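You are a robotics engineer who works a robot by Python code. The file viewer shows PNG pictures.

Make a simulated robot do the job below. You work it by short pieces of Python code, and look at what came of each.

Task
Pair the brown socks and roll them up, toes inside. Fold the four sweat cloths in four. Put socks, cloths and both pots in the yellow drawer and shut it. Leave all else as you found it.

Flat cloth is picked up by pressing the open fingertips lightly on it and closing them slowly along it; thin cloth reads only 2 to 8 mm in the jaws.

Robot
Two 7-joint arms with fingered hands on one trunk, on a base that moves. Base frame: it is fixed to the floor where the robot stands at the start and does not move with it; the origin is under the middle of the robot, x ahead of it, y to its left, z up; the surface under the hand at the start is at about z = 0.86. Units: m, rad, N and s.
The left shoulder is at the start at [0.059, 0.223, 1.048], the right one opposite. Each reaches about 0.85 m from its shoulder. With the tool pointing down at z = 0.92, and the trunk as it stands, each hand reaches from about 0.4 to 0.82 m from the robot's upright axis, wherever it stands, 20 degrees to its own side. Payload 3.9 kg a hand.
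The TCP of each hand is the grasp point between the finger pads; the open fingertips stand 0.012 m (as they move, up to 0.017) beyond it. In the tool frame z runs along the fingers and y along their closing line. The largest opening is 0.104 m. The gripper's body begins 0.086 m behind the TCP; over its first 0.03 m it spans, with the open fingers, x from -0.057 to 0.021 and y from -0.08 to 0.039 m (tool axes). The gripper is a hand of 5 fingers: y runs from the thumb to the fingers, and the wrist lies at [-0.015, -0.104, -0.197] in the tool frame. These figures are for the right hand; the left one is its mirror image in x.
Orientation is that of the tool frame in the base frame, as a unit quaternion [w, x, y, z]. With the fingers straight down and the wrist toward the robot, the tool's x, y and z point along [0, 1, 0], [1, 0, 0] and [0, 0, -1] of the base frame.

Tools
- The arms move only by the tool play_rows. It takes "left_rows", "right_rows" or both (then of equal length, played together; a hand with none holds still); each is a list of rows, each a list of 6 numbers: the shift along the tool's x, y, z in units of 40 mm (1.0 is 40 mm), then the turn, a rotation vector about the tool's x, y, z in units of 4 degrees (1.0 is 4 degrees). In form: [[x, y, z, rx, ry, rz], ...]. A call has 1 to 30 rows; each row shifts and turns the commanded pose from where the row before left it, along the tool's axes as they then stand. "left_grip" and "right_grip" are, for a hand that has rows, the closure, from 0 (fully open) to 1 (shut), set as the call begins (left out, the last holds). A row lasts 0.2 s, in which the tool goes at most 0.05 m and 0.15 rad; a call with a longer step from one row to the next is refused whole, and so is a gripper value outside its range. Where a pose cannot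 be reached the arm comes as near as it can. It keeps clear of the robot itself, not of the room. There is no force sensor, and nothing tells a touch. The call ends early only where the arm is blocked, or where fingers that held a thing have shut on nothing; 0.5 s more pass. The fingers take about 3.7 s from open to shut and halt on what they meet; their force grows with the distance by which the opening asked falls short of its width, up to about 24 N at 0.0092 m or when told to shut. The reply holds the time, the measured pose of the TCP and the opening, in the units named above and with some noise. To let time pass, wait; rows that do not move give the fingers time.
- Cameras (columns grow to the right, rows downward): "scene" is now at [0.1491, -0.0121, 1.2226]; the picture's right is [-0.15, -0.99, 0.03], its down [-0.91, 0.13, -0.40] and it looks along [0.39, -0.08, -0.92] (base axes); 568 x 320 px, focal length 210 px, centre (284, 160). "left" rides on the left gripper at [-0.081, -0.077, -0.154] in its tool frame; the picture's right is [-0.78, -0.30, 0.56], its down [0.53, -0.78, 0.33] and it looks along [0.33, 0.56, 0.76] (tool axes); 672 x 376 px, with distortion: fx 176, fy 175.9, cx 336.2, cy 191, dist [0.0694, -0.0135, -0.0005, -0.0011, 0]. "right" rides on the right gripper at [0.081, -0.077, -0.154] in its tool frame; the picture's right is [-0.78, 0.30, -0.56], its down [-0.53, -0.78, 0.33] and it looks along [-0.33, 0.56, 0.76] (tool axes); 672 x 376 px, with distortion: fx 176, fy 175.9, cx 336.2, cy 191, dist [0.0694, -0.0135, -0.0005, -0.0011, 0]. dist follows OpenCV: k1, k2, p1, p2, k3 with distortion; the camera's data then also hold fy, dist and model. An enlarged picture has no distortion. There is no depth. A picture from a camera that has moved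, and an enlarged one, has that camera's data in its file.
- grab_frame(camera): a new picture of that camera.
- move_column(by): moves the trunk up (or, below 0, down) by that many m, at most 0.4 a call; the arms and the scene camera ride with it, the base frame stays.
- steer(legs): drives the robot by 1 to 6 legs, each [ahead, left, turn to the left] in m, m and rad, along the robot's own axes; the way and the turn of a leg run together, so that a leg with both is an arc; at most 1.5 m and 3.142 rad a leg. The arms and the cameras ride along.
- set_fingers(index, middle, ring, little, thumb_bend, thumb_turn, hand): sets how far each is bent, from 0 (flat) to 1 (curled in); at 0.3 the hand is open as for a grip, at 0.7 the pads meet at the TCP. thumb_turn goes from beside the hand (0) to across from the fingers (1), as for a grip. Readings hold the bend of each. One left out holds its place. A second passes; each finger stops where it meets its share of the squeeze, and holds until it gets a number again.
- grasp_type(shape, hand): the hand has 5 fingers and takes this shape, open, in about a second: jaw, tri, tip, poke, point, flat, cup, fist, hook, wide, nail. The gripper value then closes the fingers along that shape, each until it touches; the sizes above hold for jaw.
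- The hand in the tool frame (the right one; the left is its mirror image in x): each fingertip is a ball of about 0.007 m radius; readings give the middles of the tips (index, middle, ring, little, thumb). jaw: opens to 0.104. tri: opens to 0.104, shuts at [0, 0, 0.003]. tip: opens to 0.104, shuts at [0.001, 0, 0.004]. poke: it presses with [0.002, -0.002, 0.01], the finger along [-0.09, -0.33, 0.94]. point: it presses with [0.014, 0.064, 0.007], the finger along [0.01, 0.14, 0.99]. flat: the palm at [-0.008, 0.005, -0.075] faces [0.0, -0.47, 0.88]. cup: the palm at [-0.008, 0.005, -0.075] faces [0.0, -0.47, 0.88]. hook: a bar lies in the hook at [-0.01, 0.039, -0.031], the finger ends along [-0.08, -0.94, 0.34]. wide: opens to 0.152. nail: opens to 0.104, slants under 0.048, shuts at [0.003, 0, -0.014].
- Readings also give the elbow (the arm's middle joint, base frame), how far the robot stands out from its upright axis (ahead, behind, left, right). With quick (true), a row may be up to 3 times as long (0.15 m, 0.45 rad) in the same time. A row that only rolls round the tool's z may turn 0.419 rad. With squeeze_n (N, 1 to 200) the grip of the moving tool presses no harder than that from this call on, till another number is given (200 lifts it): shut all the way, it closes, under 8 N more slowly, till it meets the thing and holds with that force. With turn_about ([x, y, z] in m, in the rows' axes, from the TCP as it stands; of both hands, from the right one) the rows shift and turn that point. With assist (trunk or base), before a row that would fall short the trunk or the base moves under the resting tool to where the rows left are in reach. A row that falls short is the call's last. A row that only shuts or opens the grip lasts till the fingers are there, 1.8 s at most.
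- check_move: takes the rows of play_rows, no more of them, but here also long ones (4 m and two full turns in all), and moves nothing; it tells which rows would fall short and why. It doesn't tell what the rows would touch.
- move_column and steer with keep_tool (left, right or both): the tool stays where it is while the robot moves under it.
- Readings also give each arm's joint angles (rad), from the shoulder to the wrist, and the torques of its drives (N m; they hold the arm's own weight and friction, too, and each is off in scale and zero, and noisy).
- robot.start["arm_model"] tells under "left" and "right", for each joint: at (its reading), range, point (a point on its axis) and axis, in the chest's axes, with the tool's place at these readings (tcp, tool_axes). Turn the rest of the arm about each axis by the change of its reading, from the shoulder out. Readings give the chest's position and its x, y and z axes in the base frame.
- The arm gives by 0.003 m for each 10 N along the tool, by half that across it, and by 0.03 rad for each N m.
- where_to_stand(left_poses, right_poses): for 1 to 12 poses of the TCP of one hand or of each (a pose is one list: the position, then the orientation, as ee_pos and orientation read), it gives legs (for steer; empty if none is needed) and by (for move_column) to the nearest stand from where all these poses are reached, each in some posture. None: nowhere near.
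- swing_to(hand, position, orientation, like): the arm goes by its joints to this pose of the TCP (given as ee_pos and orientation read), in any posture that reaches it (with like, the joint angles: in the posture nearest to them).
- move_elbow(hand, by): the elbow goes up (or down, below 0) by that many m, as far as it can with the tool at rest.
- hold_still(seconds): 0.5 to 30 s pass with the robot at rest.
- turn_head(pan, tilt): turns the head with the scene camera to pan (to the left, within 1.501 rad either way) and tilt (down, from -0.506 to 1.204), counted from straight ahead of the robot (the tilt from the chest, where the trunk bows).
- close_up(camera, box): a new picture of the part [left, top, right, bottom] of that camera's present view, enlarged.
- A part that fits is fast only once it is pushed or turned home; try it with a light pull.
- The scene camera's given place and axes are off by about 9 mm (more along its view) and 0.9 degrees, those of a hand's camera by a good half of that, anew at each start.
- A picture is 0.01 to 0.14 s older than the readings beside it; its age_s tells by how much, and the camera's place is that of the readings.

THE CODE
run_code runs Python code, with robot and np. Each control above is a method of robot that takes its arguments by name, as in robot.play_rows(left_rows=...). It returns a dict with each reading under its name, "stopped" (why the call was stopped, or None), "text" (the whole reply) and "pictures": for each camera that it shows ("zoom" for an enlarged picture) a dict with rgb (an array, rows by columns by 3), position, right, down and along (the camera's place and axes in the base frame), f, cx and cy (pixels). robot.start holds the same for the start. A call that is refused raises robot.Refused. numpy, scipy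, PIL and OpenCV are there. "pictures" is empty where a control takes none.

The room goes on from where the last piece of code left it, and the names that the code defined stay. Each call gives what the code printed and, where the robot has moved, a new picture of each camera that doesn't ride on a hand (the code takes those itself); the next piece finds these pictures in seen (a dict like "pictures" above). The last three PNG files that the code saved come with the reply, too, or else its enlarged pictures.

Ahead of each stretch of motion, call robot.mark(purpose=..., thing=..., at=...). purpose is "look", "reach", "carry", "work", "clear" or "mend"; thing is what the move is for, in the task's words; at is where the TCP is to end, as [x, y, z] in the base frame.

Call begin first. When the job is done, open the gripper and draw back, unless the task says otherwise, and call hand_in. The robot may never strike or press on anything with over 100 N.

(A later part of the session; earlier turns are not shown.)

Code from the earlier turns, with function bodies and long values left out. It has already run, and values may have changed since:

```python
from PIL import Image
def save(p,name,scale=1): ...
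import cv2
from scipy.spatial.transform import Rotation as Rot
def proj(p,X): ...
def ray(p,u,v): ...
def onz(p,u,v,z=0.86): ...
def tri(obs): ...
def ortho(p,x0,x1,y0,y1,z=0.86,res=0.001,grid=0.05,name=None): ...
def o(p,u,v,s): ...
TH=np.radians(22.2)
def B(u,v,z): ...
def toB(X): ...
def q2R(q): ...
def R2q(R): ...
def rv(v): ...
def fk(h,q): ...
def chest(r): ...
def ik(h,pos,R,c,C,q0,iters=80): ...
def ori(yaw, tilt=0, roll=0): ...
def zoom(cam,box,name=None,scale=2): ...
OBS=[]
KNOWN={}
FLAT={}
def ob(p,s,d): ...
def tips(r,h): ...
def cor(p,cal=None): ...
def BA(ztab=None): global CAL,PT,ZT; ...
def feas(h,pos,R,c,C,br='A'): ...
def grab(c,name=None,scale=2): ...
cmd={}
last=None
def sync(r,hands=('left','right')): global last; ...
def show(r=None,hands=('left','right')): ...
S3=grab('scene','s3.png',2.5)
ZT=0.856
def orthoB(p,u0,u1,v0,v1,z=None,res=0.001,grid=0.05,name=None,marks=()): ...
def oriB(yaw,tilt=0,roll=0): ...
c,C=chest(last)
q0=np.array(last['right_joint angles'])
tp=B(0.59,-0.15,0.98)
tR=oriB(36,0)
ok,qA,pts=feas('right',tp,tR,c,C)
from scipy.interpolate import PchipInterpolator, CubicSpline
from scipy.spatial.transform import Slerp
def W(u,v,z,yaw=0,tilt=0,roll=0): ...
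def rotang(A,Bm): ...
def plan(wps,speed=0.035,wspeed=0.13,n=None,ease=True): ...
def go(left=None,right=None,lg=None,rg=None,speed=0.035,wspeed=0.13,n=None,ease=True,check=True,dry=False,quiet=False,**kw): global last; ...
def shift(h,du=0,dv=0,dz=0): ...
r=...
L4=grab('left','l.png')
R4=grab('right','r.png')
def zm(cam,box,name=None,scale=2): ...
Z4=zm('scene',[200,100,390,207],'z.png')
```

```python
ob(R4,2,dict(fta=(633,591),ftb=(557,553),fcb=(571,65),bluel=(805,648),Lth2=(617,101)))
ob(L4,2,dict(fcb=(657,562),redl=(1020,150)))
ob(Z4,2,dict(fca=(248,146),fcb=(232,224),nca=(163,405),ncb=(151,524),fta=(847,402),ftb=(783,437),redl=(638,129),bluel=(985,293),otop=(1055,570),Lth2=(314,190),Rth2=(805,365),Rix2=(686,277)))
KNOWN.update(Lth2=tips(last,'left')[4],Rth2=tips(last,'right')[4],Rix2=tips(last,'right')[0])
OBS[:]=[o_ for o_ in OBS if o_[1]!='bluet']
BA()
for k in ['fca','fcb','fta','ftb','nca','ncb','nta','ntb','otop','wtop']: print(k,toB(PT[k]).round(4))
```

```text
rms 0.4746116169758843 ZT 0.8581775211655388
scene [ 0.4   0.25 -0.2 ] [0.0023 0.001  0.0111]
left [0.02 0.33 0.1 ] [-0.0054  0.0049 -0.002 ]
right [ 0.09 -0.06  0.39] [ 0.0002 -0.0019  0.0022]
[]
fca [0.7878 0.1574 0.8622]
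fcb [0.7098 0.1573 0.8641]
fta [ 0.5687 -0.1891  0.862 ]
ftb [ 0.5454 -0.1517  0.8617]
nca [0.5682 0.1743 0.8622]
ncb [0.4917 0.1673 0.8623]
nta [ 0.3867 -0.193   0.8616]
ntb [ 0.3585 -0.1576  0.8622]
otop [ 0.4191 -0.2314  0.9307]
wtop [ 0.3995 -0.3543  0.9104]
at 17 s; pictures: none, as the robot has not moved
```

```python
ZT=0.858
r=go(left=W(0.749,0.10,0.875,0,1.2),right=W(0.603,-0.132,0.875,36,1.2),lg=0.48,rg=0.38,speed=0.008)
for z in [0.873,0.871]:
    r=go(left=W(0.749,0.10,z,0,1.2),right=W(0.603,-0.132,z,36,1.2),n=1,check=False)
```

```text
t 19.2 stopped None base [0.0266, 0.0135, 0.378] chest [0.012, 0.0084, 1.1786] pitch 2.1
left uvz [0.7478 0.1002 0.8769] err mm [-1.2  0.2  1.9] rot err [ 0.1  0.  -0.2] gap 0.0541 bend [0.49, 0.49, 0.49, 0.49, 0.51, 1.0]
   tipz [0.8735 0.8742 0.8776 0.8893 0.8735] q [1.19, 0.068, -0.801, 0.721, 0.438, -1.077, 0.511] tau [18.64, -0.16, 2.55, 6.63, -0.63, 0.84, -0.03] elbow [0.36 0.23 1.06]
right uvz [ 0.6026 -0.1323  0.8753] err mm [-0.4 -0.3  0.3] rot err [ 0.3  0.1 -0.1] gap 0.0652 bend [0.46, 0.45, 0.45, 0.45, 0.44, 0.99]
   tipz [0.8716 0.8715 0.8763 0.8878 0.8711] q [0.972, 0.579, -0.916, 1.524, 0.976, -1.119, 0.08] tau [16.97, 2.16, 6.63, 3.5, -0.07, 0.72, -0.03] elbow [ 0.28 -0.39  1.02]
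t 20.4 stopped None base [0.0266, 0.0135, 0.378] chest [0.012, 0.0083, 1.1786] pitch 2.1
left uvz [0.7486 0.1005 0.8746] err mm [-0.4  0.5  1.6] rot err [ 0.1  0.  -0.2] gap 0.0542 bend [0.49, 0.49, 0.49, 0.49, 0.51, 1.0]
   tipz [0.8712 0.8719 0.8753 0.887  0.8712] q [1.19, 0.065, -0.801, 0.707, 0.438, -1.068, 0.506] tau [18.82, -0.26, 2.74, 7.13, -0.68, 0.78, -0.02] elbow [0.36 0.23 1.06]
right uvz [ 0.6027 -0.132   0.8736] err mm [-0.3 -0.   0.6] rot err [ 0.3  0.1 -0.1] gap 0.0652 bend [0.46, 0.45, 0.45, 0.45, 0.44, 0.99]
   tipz [0.8699 0.8698 0.8746 0.8861 0.8694] q [0.97, 0.578, -0.916, 1.522, 0.974, -1.115, 0.08] tau [15.99, 1.75, 6.34, 3.5, -0.09, 0.71, -0.02] elbow [ 0.28 -0.39  1.02]
t 21.0 stopped None base [0.0266, 0.0135, 0.378] chest [0.0116, 0.0081, 1.1787] pitch 2.1
left uvz [0.7483 0.1003 0.8731] err mm [-0.7  0.3  2.1] rot err [ 0.2  0.1 -0.2] gap 0.0543 bend [0.49, 0.49, 0.49, 0.49, 0.48, 1.0]
   tipz [0.8697 0.8703 0.8738 0.8855 0.8698] q [1.19, 0.063, -0.801, 0.702, 0.438, -1.063, 0.506] tau [18.86, -0.81, 3.09, 6.27, -0.62, 0.85, -0.03] elbow [0.36 0.23 1.06]
right uvz [ 0.6029 -0.1317  0.8729] err mm [-0.1  0.3  1.9] rot err [ 0.3  0.1 -0. ] gap 0.0634 bend [0.46, 0.45, 0.45, 0.45, 0.46, 0.99]
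   tipz [0.8692 0.8691 0.8739 0.8854 0.8687] q [0.969, 0.576, -0.918, 1.517, 0.972, -1.114, 0.079] tau [14.62, 1.62, 5.53, 2.93, -0.09, 0.63, -0.04] elbow [ 0.28 -0.39  1.02]
at 21 s; pictures: scene
```

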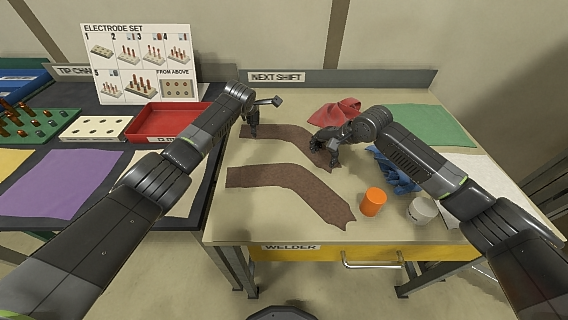

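```python
r=go(left=W(0.749,0.10,0.8692,0,1.2),right=W(0.603,-0.132,0.871,36,1.2),n=1,check=False)
r=go(left=cmd['left'],right=cmd['right'],lg=1.0,rg=1.0,n=12,check=False)
print(r['left_fingertips'],r['right_fingertips'])
def handzoom(h,name,half=70,scale=1.5):
    cx=360 if h=='left' else 312
    return zm(h,[cx-half*1.4,215-half,cx+half*1.4,215+half],name,scale)
handzoom('left','l.png');handzoom('right','r.png');Z=zm('scene',[200,100,390,207],'z.png')
```

```text
t 21.6 stopped None base [0.0266, 0.0134, 0.378] chest [0.0114, 0.008, 1.1787] pitch 2.0
left uvz [0.7485 0.1003 0.872 ] err mm [-0.5  0.3  2.8] rot err [ 0.2  0.1 -0.2] gap 0.054 bend [0.49, 0.49, 0.49, 0.49, 0.5, 1.0]
   tipz [0.8686 0.8692 0.8727 0.8844 0.87  ] q [1.19, 0.059, -0.801, 0.695, 0.438, -1.059, 0.503] tau [17.4, -0.58, 2.57, 5.69, -0.63, 0.74, -0.01] elbow [0.36 0.23 1.06]
right uvz [ 0.6029 -0.1315  0.8729] err mm [-0.1  0.5  1.9] rot err [ 0.1  0.1 -0. ] gap 0.0638 bend [0.46, 0.45, 0.45, 0.45, 0.45, 0.99]
   tipz [0.8693 0.8692 0.874  0.8855 0.8686] q [0.969, 0.576, -0.918, 1.518, 0.972, -1.112, 0.079] tau [14.58, 1.63, 5.17, 2.66, 0.04, 0.29, -0.03] elbow [ 0.28 -0.39  1.02]
t 26.7 stopped None base [0.0266, 0.0135, 0.378] chest [0.0109, 0.0078, 1.1787] pitch 2.0
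left uvz [0.7484 0.0997 0.8733] err mm [-0.6 -0.3  4.1] rot err [ 0.1  0.  -0.2] gap 0.0 bend [0.7, 0.71, 0.72, 0.72, 0.7, 1.0]
   tipz [0.8692 0.8692 0.8728 0.8859 0.8689] q [1.192, 0.059, -0.799, 0.695, 0.438, -1.059, 0.504] tau [15.9, 0.46, 2.57, 5.04, -0.8, 0.52, -0.02] elbow [0.36 0.23 1.06]
right uvz [ 0.6029 -0.1311  0.8735] err mm [-0.1  0.9  2.5] rot err [ 0.1  0.1 -0.1] gap 0.0 bend [0.69, 0.71, 0.71, 0.72, 0.69, 1.0]
   tipz [0.8689 0.8694 0.8722 0.8863 0.8709] q [0.969, 0.576, -0.918, 1.517, 0.972, -1.112, 0.079] tau [14.24, 2.5, 5.21, 2.5, -0.06, 0.15, -0.05] elbow [ 0.28 -0.39  1.02]
[[-0.0067, 0.0032, 0.0042], [0.0127, 0.0009, 0.0041], [0.0264, 0.0006, 0.0005], [0.0428, 0.0025, -0.0125], [-0.0012, -0.0119, 0.0042]] [[0.0055, 0.0027, 0.0047], [-0.0088, 0.002, 0.0041], [-0.027, 0.0001, 0.0013], [-0.0433, 0.0022, -0.0128], [-0.0006, -0.0104, 0.0024]]
at 27 s; pictures: scene, l.png, r.png, z.png
```

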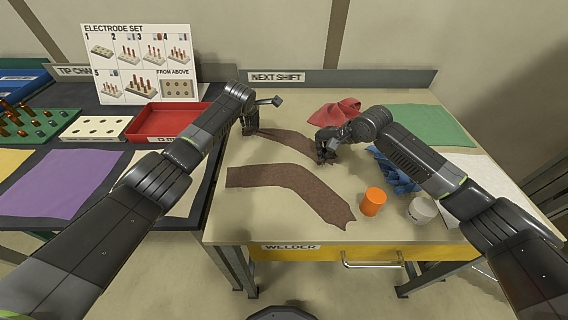

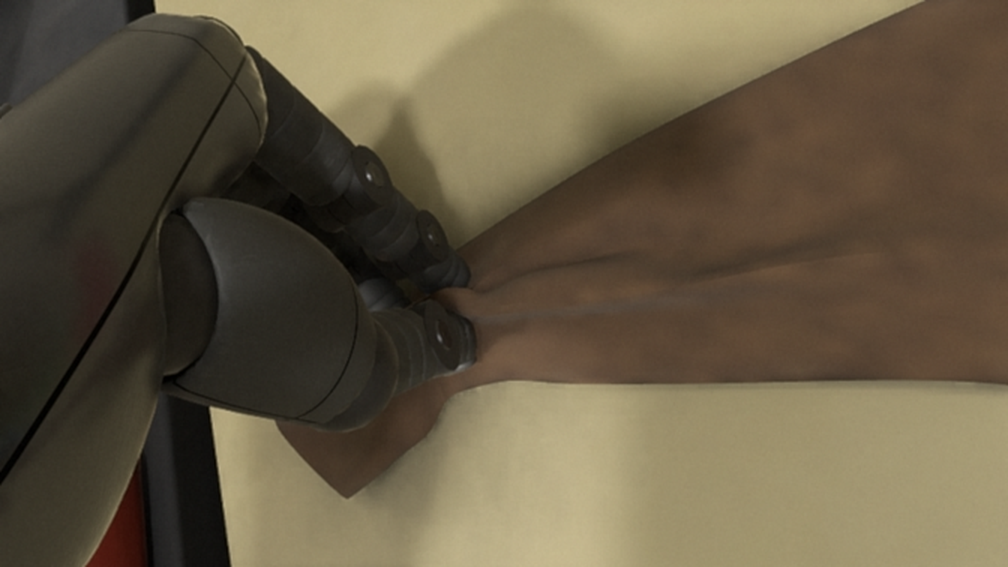

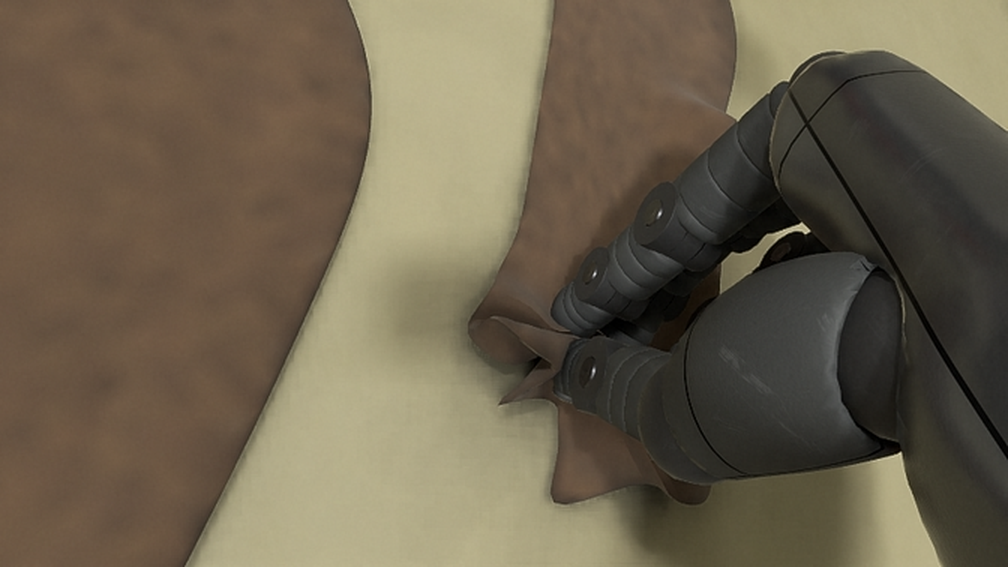

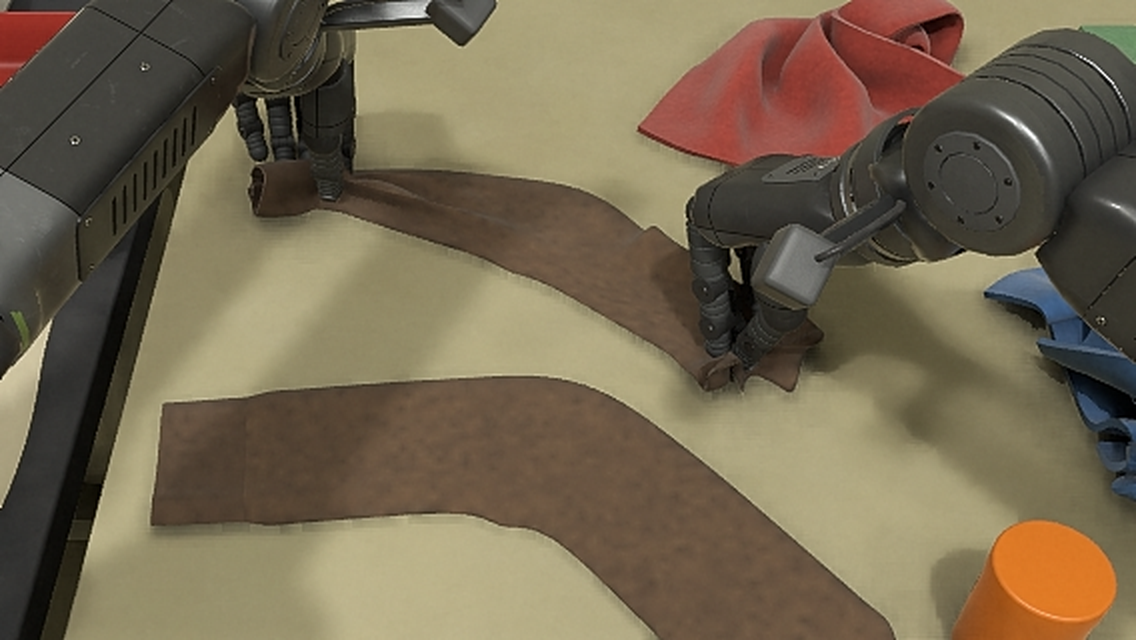

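```python
robot.mark(purpose="carry", thing="far brown sock onto the near sock", at=B(0.442,-0.107,0.882).tolist())
r=go(left=[W(0.745,0.10,0.90,0,1),W(0.68,0.10,0.95,3,1),W(0.60,0.10,0.945,6,1)],right=[W(0.622,-0.115,0.90,37,1),W(0.578,-0.112,0.95,40,1),W(0.505,-0.12,0.945,42,1)],speed=0.02)
L=grab('left','l.png',1.5);R=grab('right','r.png',1.5);Z=zm('scene',[190,110,400,250],'z.png')
```

```text
t 29.7 stopped None base [0.0266, 0.0135, 0.378] chest [0.0113, 0.0081, 1.1778] pitch 2.1
left uvz [0.5989 0.0999 0.9465] err mm [-1.1 -0.1  1.5] rot err [-0.2  0.2 -0.2] gap 0.0 bend [0.7, 0.71, 0.72, 0.72, 0.7, 1.0]
   tipz [0.9423 0.9425 0.9461 0.9592 0.942 ] q [1.0, 0.328, -0.819, 1.669, 0.391, -1.686, 0.89] tau [14.49, 0.89, 3.72, 5.57, -0.93, 0.47, -0.03] elbow [0.32 0.32 1.01]
right uvz [ 0.5047 -0.1196  0.9459] err mm [-0.3  0.4  0.9] rot err [-0.   0.1 -0.1] gap 0.0 bend [0.69, 0.71, 0.71, 0.72, 0.7, 1.0]
   tipz [0.9413 0.9418 0.9445 0.9586 0.9433] q [0.981, 0.738, -0.874, 1.958, 1.061, -1.299, 0.243] tau [13.66, 2.77, 7.0, 2.38, -0.1, 0.76, -0.1] elbow [ 0.26 -0.43  1.04]
at 30 s; pictures: scene, l.png, r.png, z.png
```

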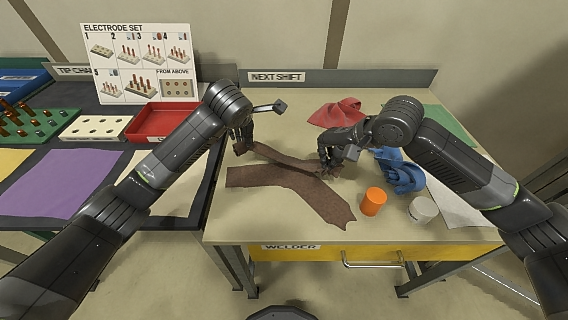

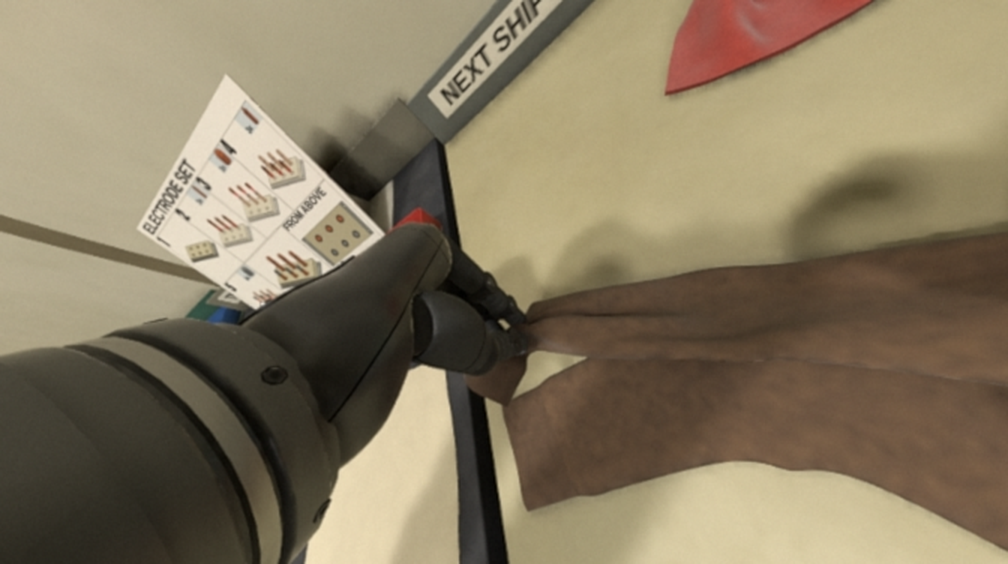

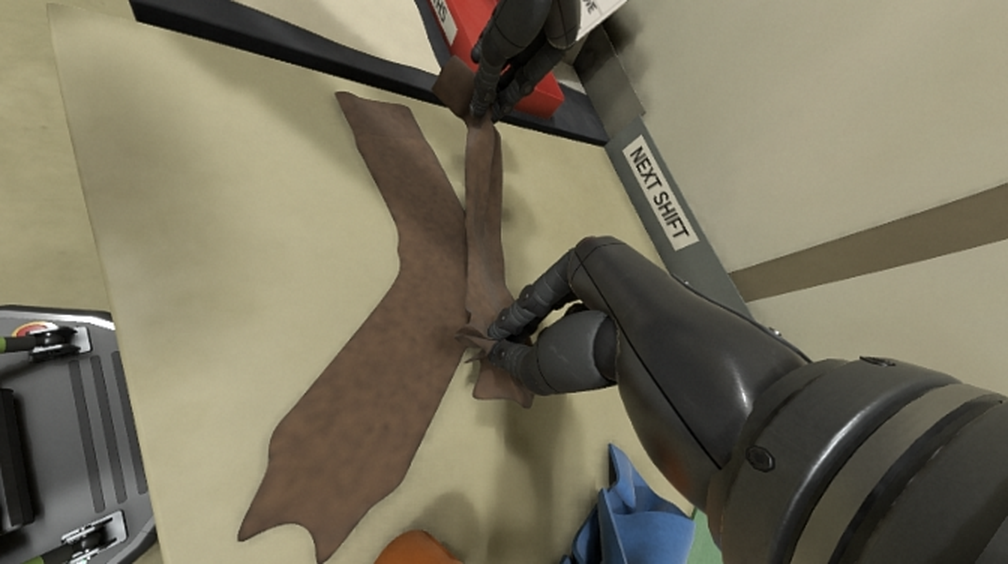

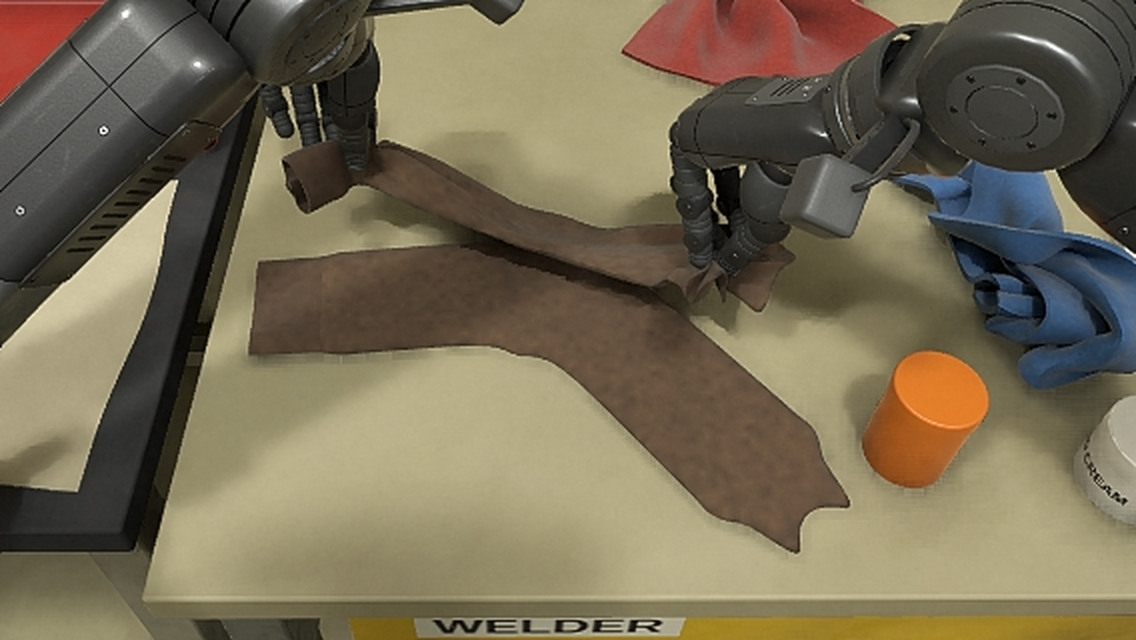

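```python
r=go(left=[W(0.565,0.107,0.922,6,1),W(0.539,0.114,0.882,6,1)],right=[W(0.468,-0.112,0.922,42,1),W(0.443,-0.106,0.882,42,1)],speed=0.015)
L=grab('left','l.png',1.5);R=grab('right','r.png',1.5);Z=zm('scene',[190,110,400,250],'z.png')
```

```text
t 32.5 stopped None base [0.0266, 0.0135, 0.378] chest [0.0106, 0.008, 1.1778] pitch 2.0
left uvz [0.5383 0.1146 0.8833] err mm [-0.7  0.6  1.3] rot err [-0.1  0.2 -0. ] gap 0.0 bend [0.7, 0.71, 0.72, 0.72, 0.7, 1.0]
   tipz [0.8791 0.8793 0.8829 0.896  0.8789] q [0.791, 0.436, -0.85, 1.888, 0.309, -1.665, 0.977] tau [12.99, 0.88, 3.89, 5.46, -1.01, 0.45, 0.0] elbow [0.27 0.35 0.96]
right uvz [ 0.4429 -0.1057  0.8821] err mm [-0.1  0.3  0.1] rot err [-0.   0.2 -0.1] gap 0.0 bend [0.69, 0.71, 0.72, 0.72, 0.7, 1.0]
   tipz [0.8775 0.878  0.8807 0.8948 0.8795] q [0.784, 0.792, -0.935, 2.14, 0.864, -1.213, 0.368] tau [11.76, 3.98, 6.42, 3.12, -0.17, 0.56, -0.03] elbow [ 0.22 -0.44  1.01]
at 33 s; pictures: scene, l.png, r.png, z.png
```

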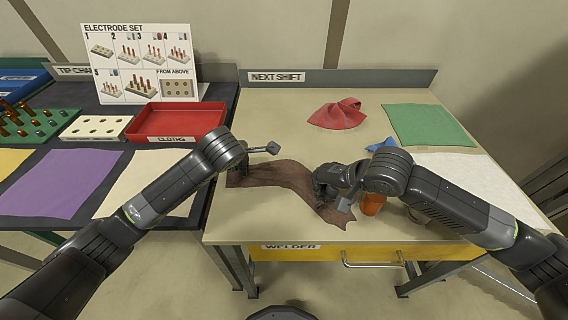

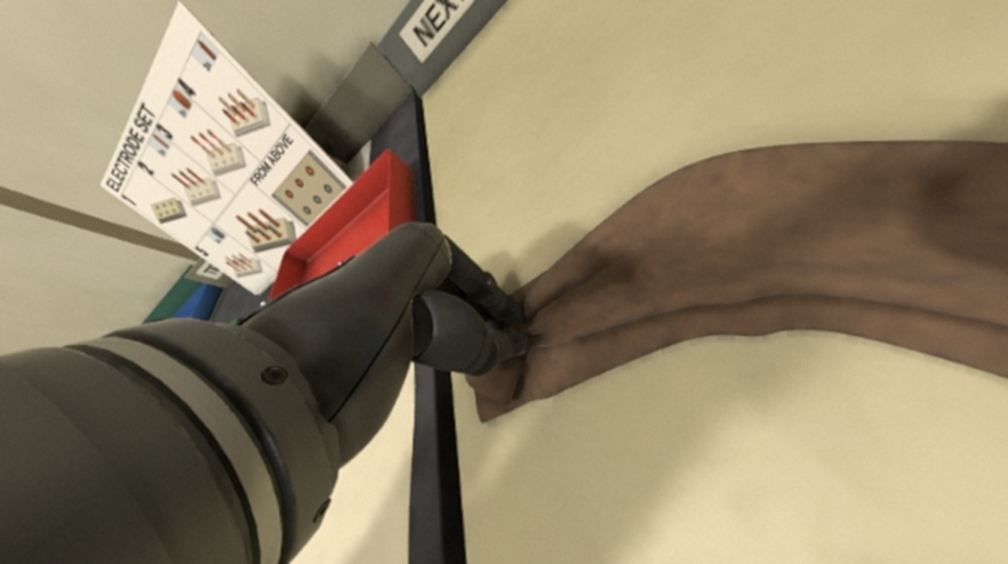

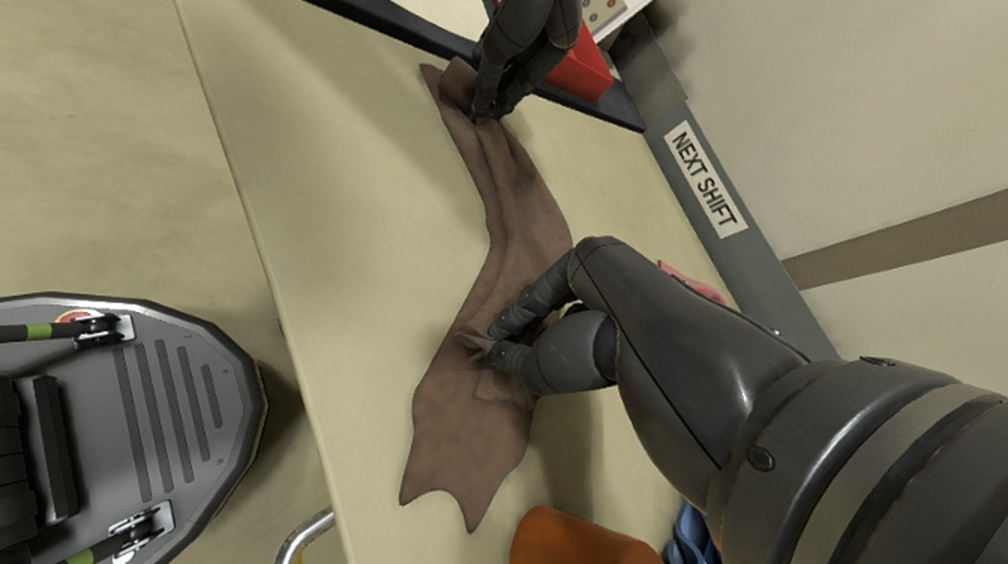

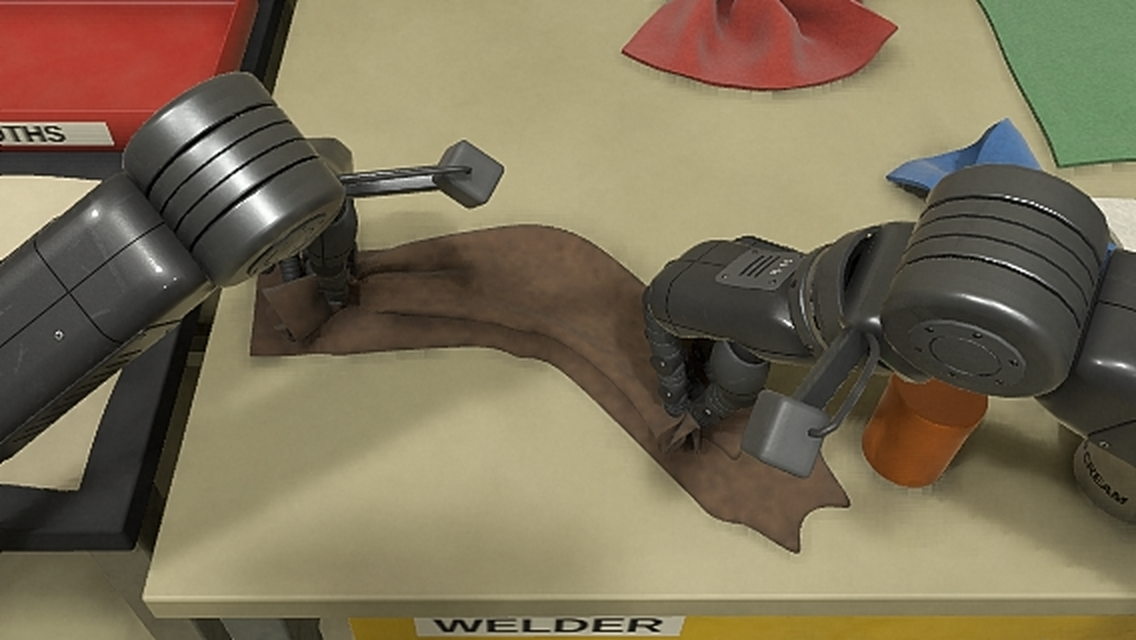

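```python
r=go(left=W(0.528,0.115,0.879,6,1),right=W(0.430,-0.107,0.879,42,1),speed=0.008,quiet=True)
robot.mark(purpose="clear", thing="upper brown sock", at=B(0.404,-0.13,0.879).tolist())
r=go(left=W(0.528,0.115,0.879,6,1),right=W(0.404,-0.130,0.879,42,1),lg=0.4,rg=0.38,n=12,ease=False)
L=grab('left','l.png',1.5);R=grab('right','r.png',1.5);Z=zm('scene',[190,110,400,250],'z.png')
```

```text
t 36.8 stopped None base [0.0266, 0.0135, 0.378] chest [0.0104, 0.0078, 1.1777] pitch 2.0
left uvz [0.5266 0.1151 0.8806] err mm [-1.4  0.1  1.6] rot err [-0.1  0.2 -0. ] gap 0.064 bend [0.46, 0.46, 0.46, 0.46, 0.45, 0.99]
   tipz [0.8772 0.8774 0.8816 0.8931 0.8764] q [0.768, 0.449, -0.852, 1.929, 0.298, -1.679, 0.991] tau [12.56, 1.31, 4.04, 5.66, -1.12, 0.54, -0.01] elbow [0.27 0.35 0.96]
right uvz [ 0.4038 -0.1298  0.8806] err mm [-0.2  0.2  1.6] rot err [-0.   0.2 -0.1] gap 0.0653 bend [0.45, 0.45, 0.45, 0.47, 0.44, 0.99]
   tipz [0.877  0.8773 0.881  0.8925 0.8765] q [0.7, 0.925, -0.908, 2.279, 0.859, -1.175, 0.403] tau [9.32, 5.1, 5.94, 3.39, -0.24, 0.73, 0.0] elbow [ 0.19 -0.47  1.02]
at 37 s; pictures: scene, l.png, r.png, z.png
```

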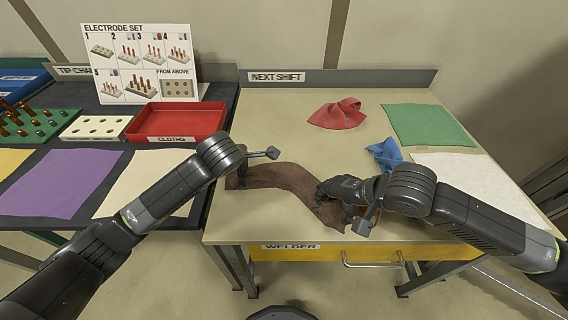

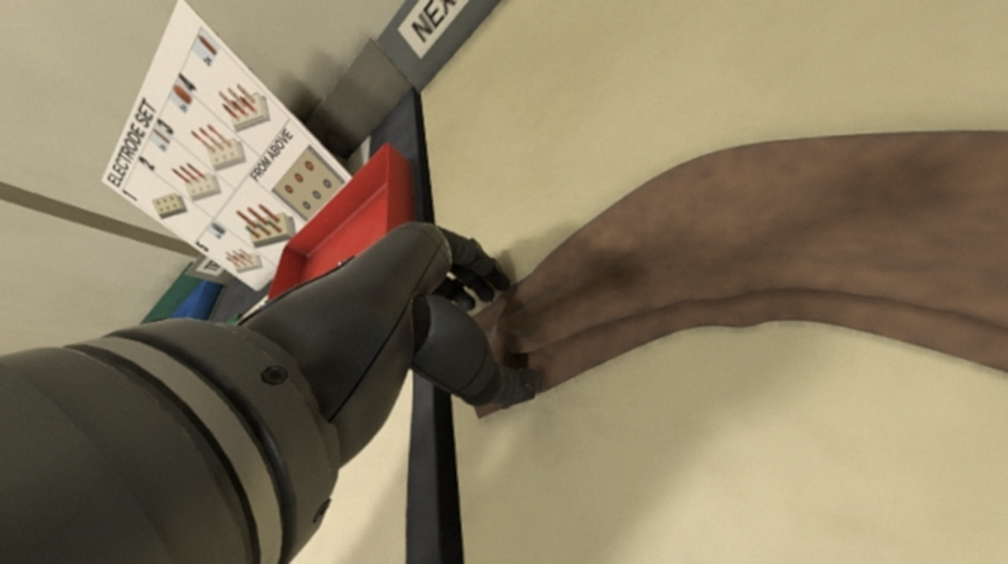

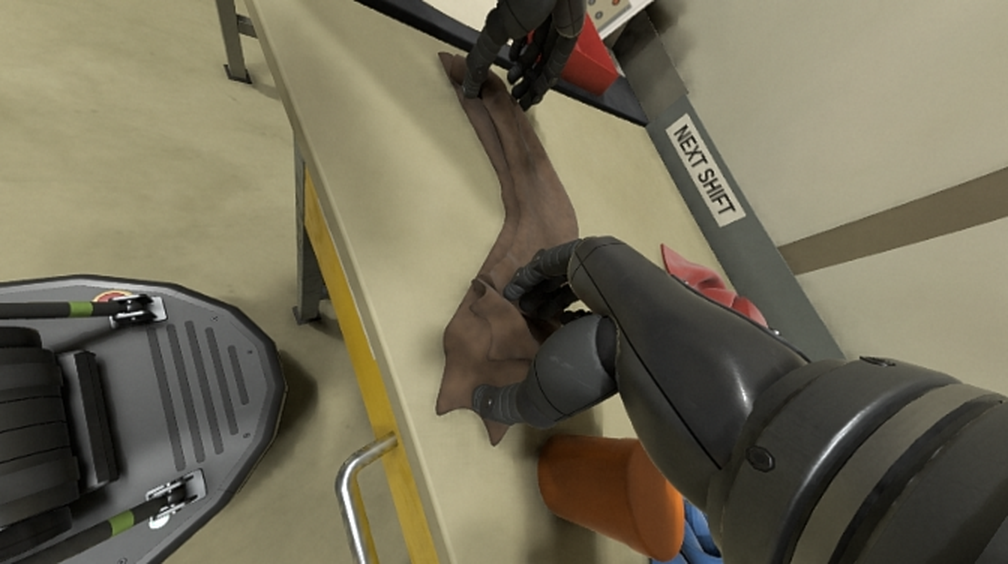

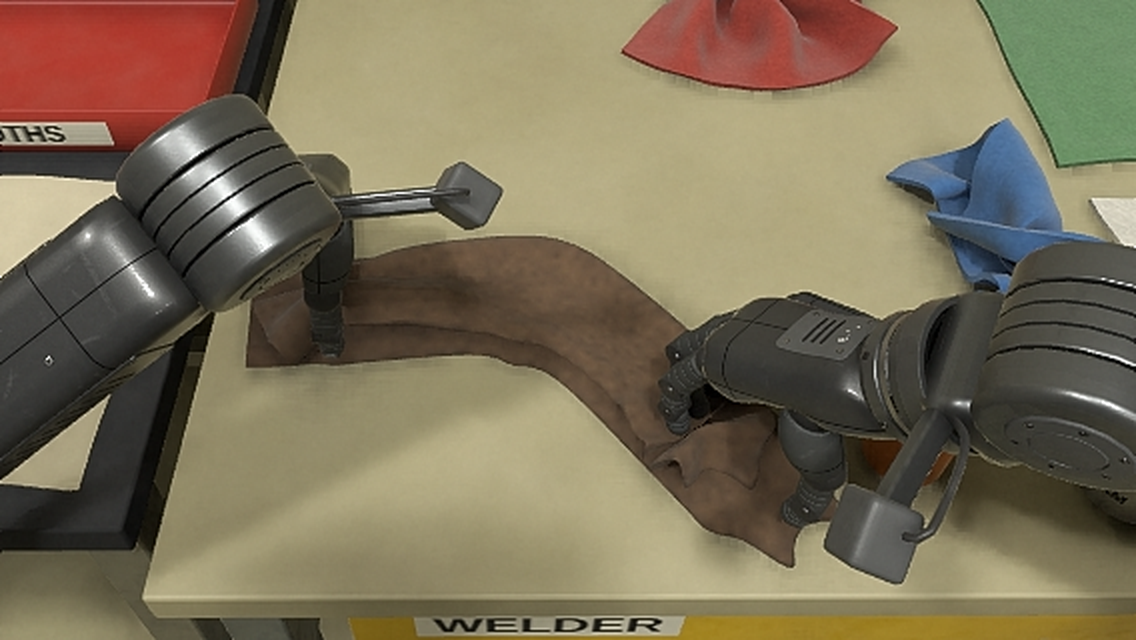

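```python
r=go(left=[W(0.528,0.115,0.91,6,1),W(0.53,0.125,0.96,6,1)],right=[W(0.404,-0.130,0.905,42,1),W(0.405,-0.14,0.935,42,1)],speed=0.02)
L=zm('left',[250,130,560,330],'l.png',1.7);R=zm('right',[220,120,440,330],'r.png',1.7);Z=zm('scene',[205,140,385,241],'z.png')
```

```text
t 39.2 stopped None base [0.0266, 0.0135, 0.378] chest [0.0105, 0.0078, 1.1781] pitch 2.0
left uvz [0.5294 0.1248 0.9611] err mm [-0.6 -0.2  1.1] rot err [-0.1  0.2 -0. ] gap 0.064 bend [0.46, 0.46, 0.46, 0.46, 0.45, 0.99]
   tipz [0.9577 0.9579 0.9609 0.9736 0.9569] q [0.911, 0.438, -0.768, 1.979, 0.426, -1.854, 0.948] tau [12.75, 0.98, 4.15, 4.57, -1.15, 0.64, 0.0] elbow [0.29 0.35 0.99]
right uvz [ 0.4055 -0.1398  0.9358] err mm [0.5 0.2 0.8] rot err [-0.   0.2 -0.1] gap 0.0653 bend [0.45, 0.45, 0.45, 0.47, 0.44, 0.99]
   tipz [0.9322 0.9325 0.9362 0.9477 0.9317] q [0.813, 0.955, -0.831, 2.323, 1.021, -1.278, 0.41] tau [9.96, 3.98, 6.02, 2.28, -0.28, 0.67, 0.0] elbow [ 0.2  -0.48  1.04]
at 39 s; pictures: scene, l.png, r.png, z.png
```

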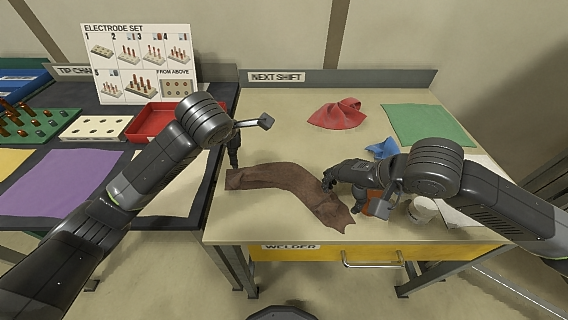

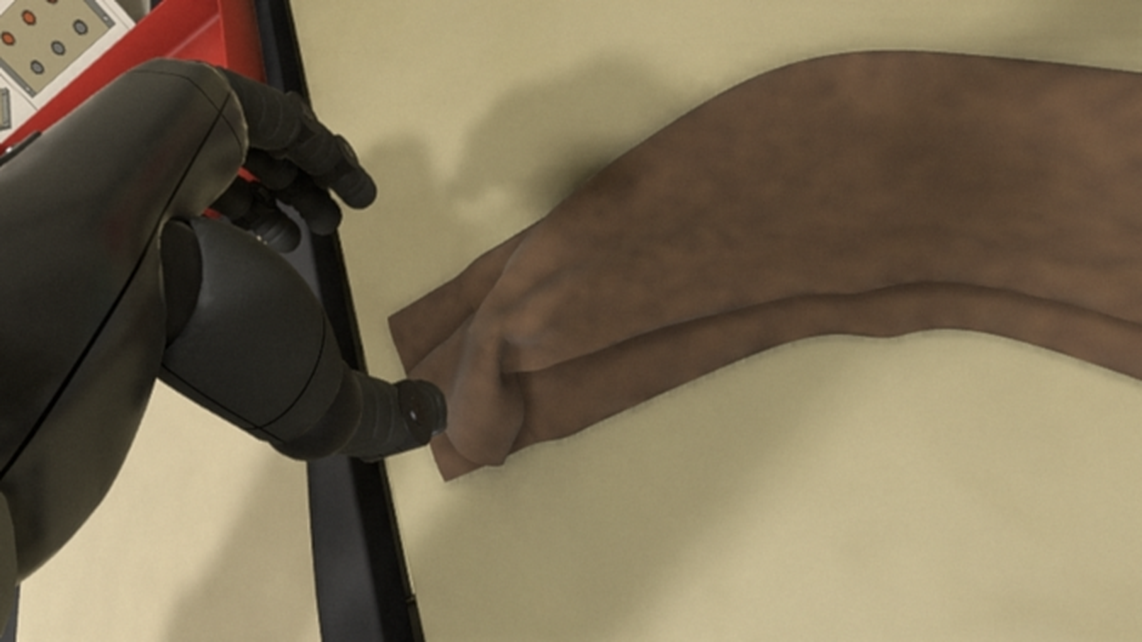

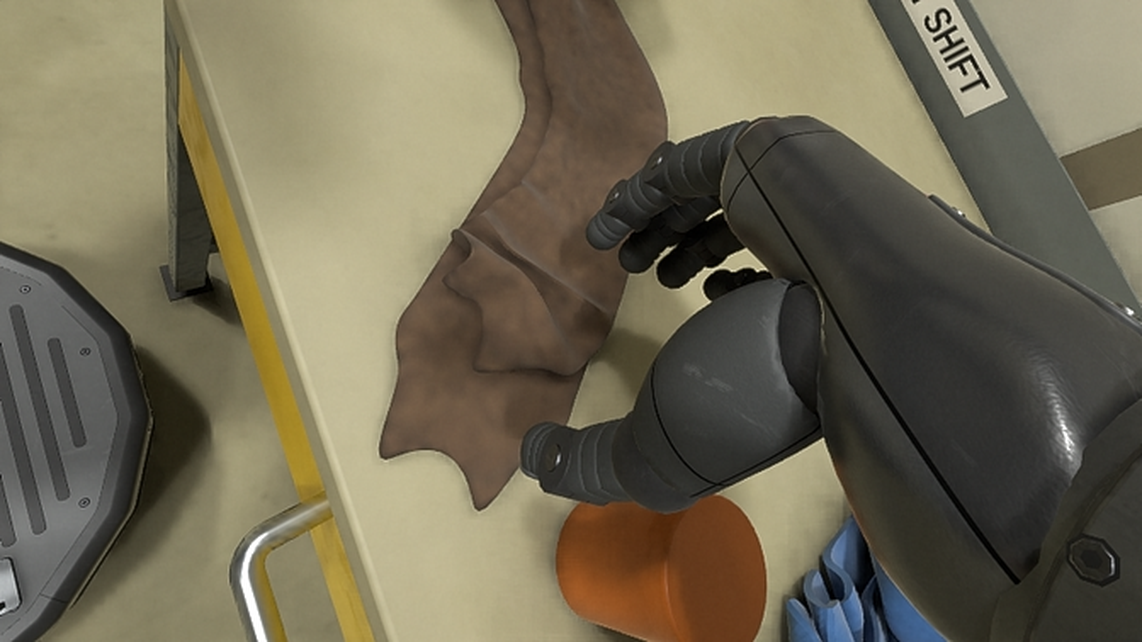

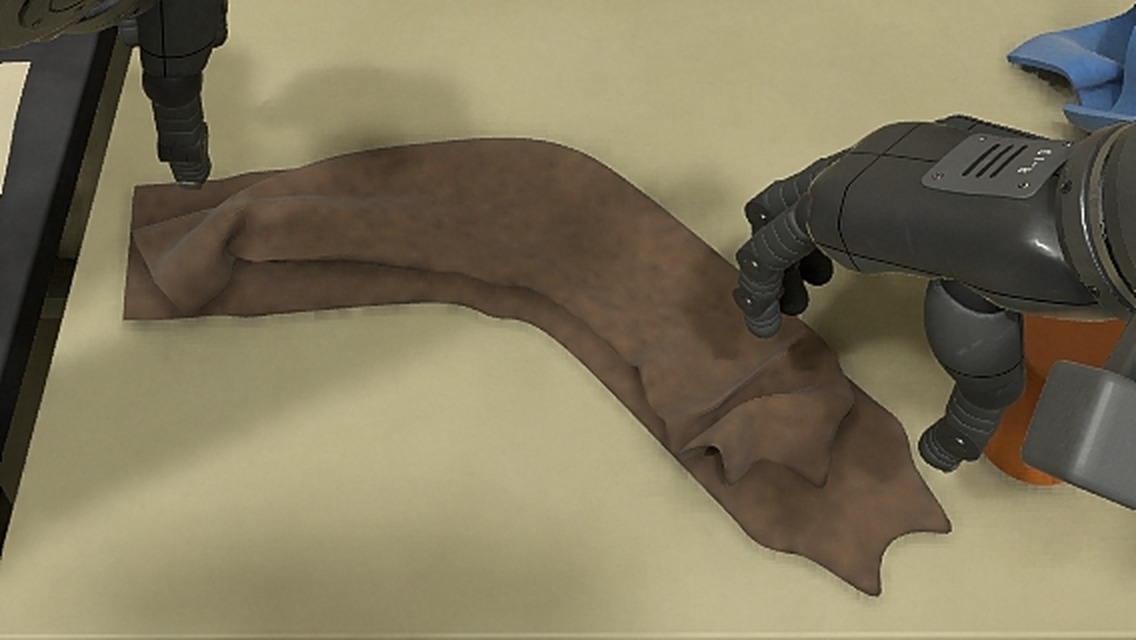

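```python
a=orthoB(Z,0.32,0.62,-0.25,0.2,z=0.868,res=0.0004,grid=0.02,name='a.png')
b=orthoB(R,0.33,0.55,-0.24,0.0,z=0.868,res=0.0003,grid=0.02,name='b.png')
b=orthoB(L,0.45,0.62,-0.02,0.2,z=0.868,res=0.0003,grid=0.02,name='c.png')
def T3(*obs):
    X,e=tri([(cor(p),(u+0.5)/s,(v+0.5)/s) for p,s,u,v in obs]); return toB(X).round(4),e
print('upper toe b',T3((Z,2,730,484),(R,1.7,444,281)),'upper toe a',T3((Z,2,825,486),(R,1.7,474,370)),'pleat top',T3((Z,2,715,445),(R,1.7,458,231)))
print('cuff',T3((Z,2,183,312),(L,1.7,504,464)),T3((Z,2,238,258),(L,1.7,510,372)))
```

```text
upper toe b (array([ 0.393 , -0.0989,  0.8718]), [0.0, 0.0]) upper toe a (array([ 0.3912, -0.1374,  0.8729]), [0.0001, 0.0001]) pleat top (array([ 0.3898, -0.088 ,  0.9075]), [0.001, 0.001])
cuff (array([0.4802, 0.1373, 0.8682]), [0.0011, 0.0011]) (array([0.5129, 0.1195, 0.8669]), [0.0019, 0.0019])
at 39 s; pictures: a.png, b.png, c.png
```

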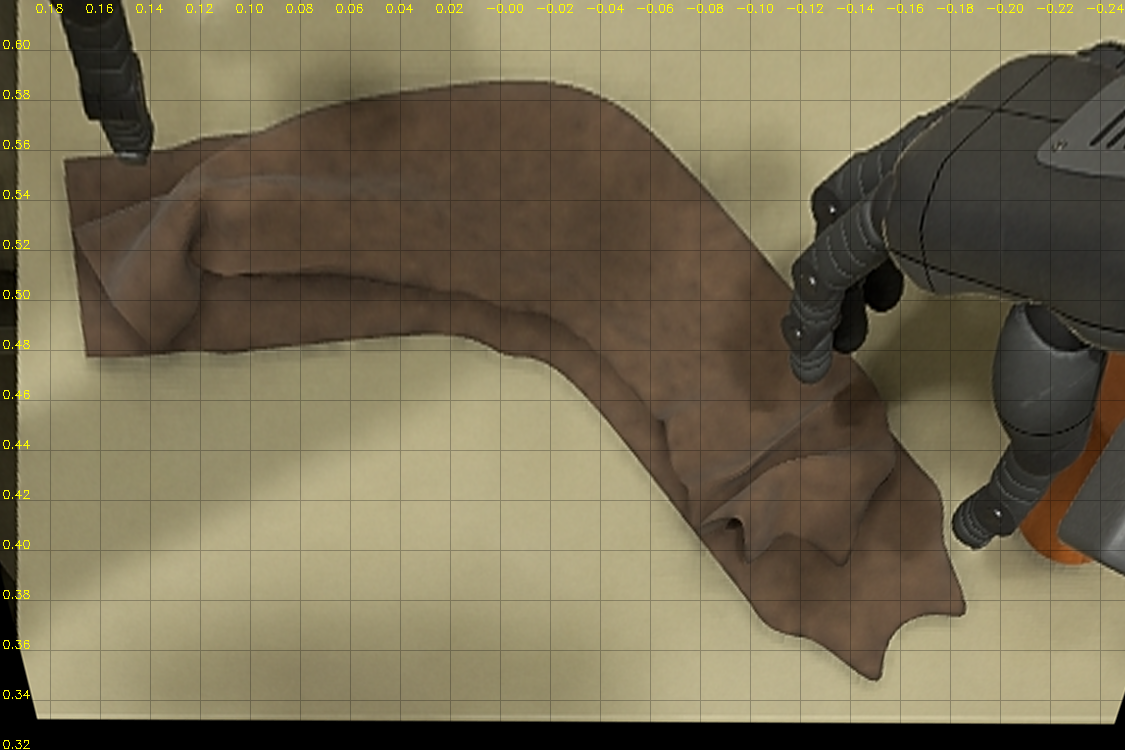

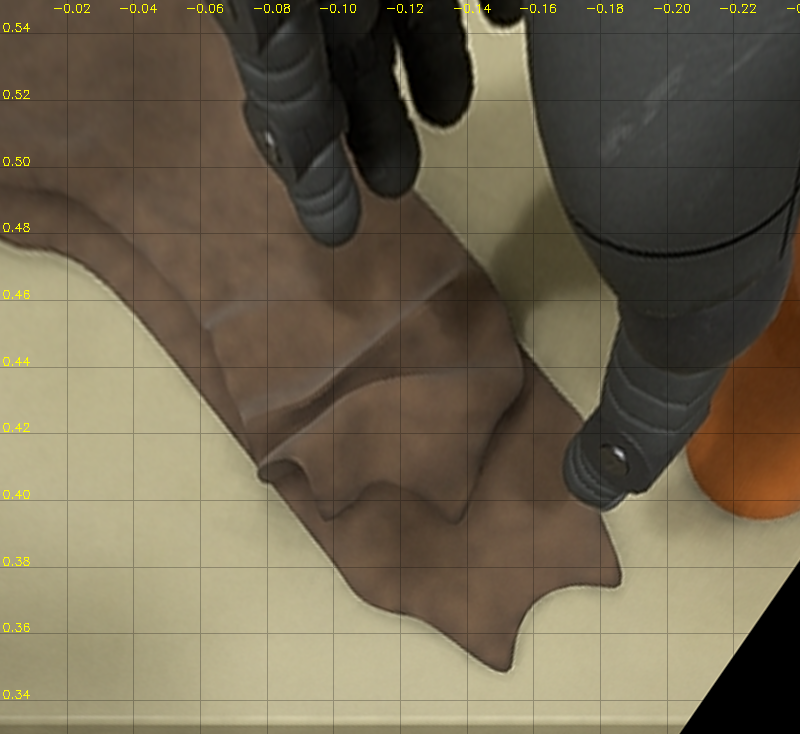

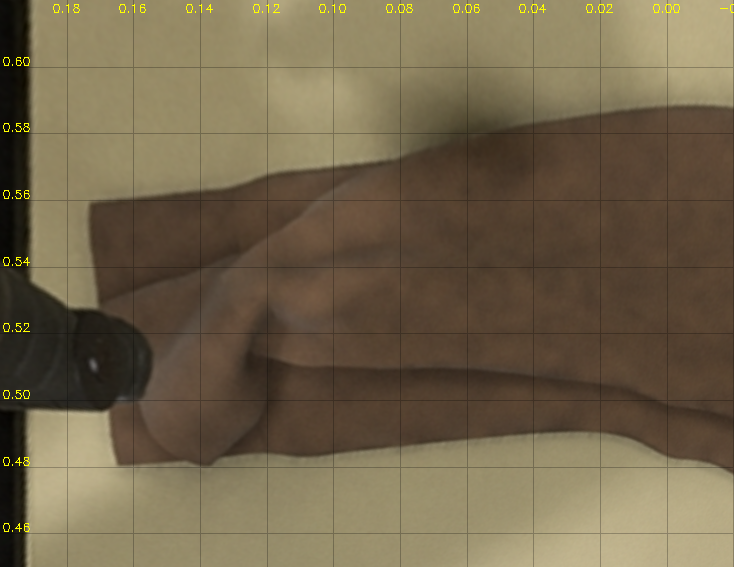

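```python
def dirv(a): a=np.radians(a); return np.array([np.cos(a),np.sin(a)])
robot.mark(purpose="work", thing="smooth the upper brown sock", at=B(0.419,-0.116,0.8755).tolist())
cR=np.array([0.413,-0.122])+0.034*dirv(50)
r=go(left=[W(0.537,0.10,0.91,4,1),W(0.537,0.10,0.8745,4,1)],right=[W(*cR,0.905,50,1.2),W(*cR,0.8755,50,1.2)],lg=0.76,rg=0.48,speed=0.01)
cR2=cR-0.025*dirv(50)
r=go(left=W(0.520,0.099,0.8745,4,1),right=W(*cR2,0.8755,50,1.2),lg=0.42,rg=0.0,n=9,ease=False)
L=zm('left',[250,130,560,330],'l.png',1.7);R=zm('right',[220,120,440,330],'r.png',1.7);Z=zm('scene',[205,140,385,241],'z.png')
```

```text
t 42.0 stopped None base [0.0266, 0.0135, 0.378] chest [0.0105, 0.0079, 1.1778] pitch 2.0
left uvz [0.5361 0.0996 0.876 ] err mm [-0.9 -0.4  1.5] rot err [ 0.2 -0.  -0.3] gap 0.0243 bend [0.61, 0.61, 0.6, 0.6, 0.61, 1.0]
   tipz [0.8725 0.8727 0.8765 0.888  0.8729] q [0.794, 0.417, -0.88, 1.871, 0.309, -1.642, 0.977] tau [12.02, 0.41, 3.73, 5.84, -0.88, 0.39, 0.0] elbow [0.27 0.34 0.96]
right uvz [ 0.4346 -0.0958  0.8771] err mm [-0.2  0.1  1.6] rot err [ 0.2  0.2 -0.1] gap 0.0539 bend [0.5, 0.49, 0.49, 0.49, 0.48, 1.0]
   tipz [0.8741 0.8735 0.8772 0.8909 0.8734] q [0.785, 0.785, -0.946, 2.121, 0.942, -1.175, 0.222] tau [10.88, 3.67, 6.2, 3.27, -0.22, 0.78, -0.08] elbow [ 0.22 -0.44  1.01]
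t 44.5 stopped None base [0.0266, 0.0135, 0.378] chest [0.0105, 0.0079, 1.1778] pitch 2.0
left uvz [0.5189 0.0982 0.8751] err mm [-1.1 -0.8  0.6] rot err [ 0.2 -0.  -0.3] gap 0.0604 bend [0.47, 0.47, 0.47, 0.47, 0.47, 1.0]
   tipz [0.8707 0.8715 0.8757 0.8876 0.8715] q [0.766, 0.428, -0.885, 1.934, 0.293, -1.676, 1.0] tau [12.14, 0.7, 3.93, 5.68, -1.07, 0.52, -0.02] elbow [0.27 0.35 0.96]
right uvz [ 0.4182 -0.1154  0.8773] err mm [-0.6 -0.3  1.8] rot err [ 0.2  0.2 -0.1] gap 0.1037 bend [0.3, 0.3, 0.3, 0.3, 0.3, 0.97]
   tipz [0.8752 0.8755 0.8789 0.8972 0.8743] q [0.745, 0.869, -0.925, 2.183, 0.963, -1.145, 0.218] tau [10.27, 4.53, 6.22, 3.38, -0.1, 0.8, -0.02] elbow [ 0.2  -0.46  1.01]
at 45 s; pictures: scene, l.png, r.png, z.png
```

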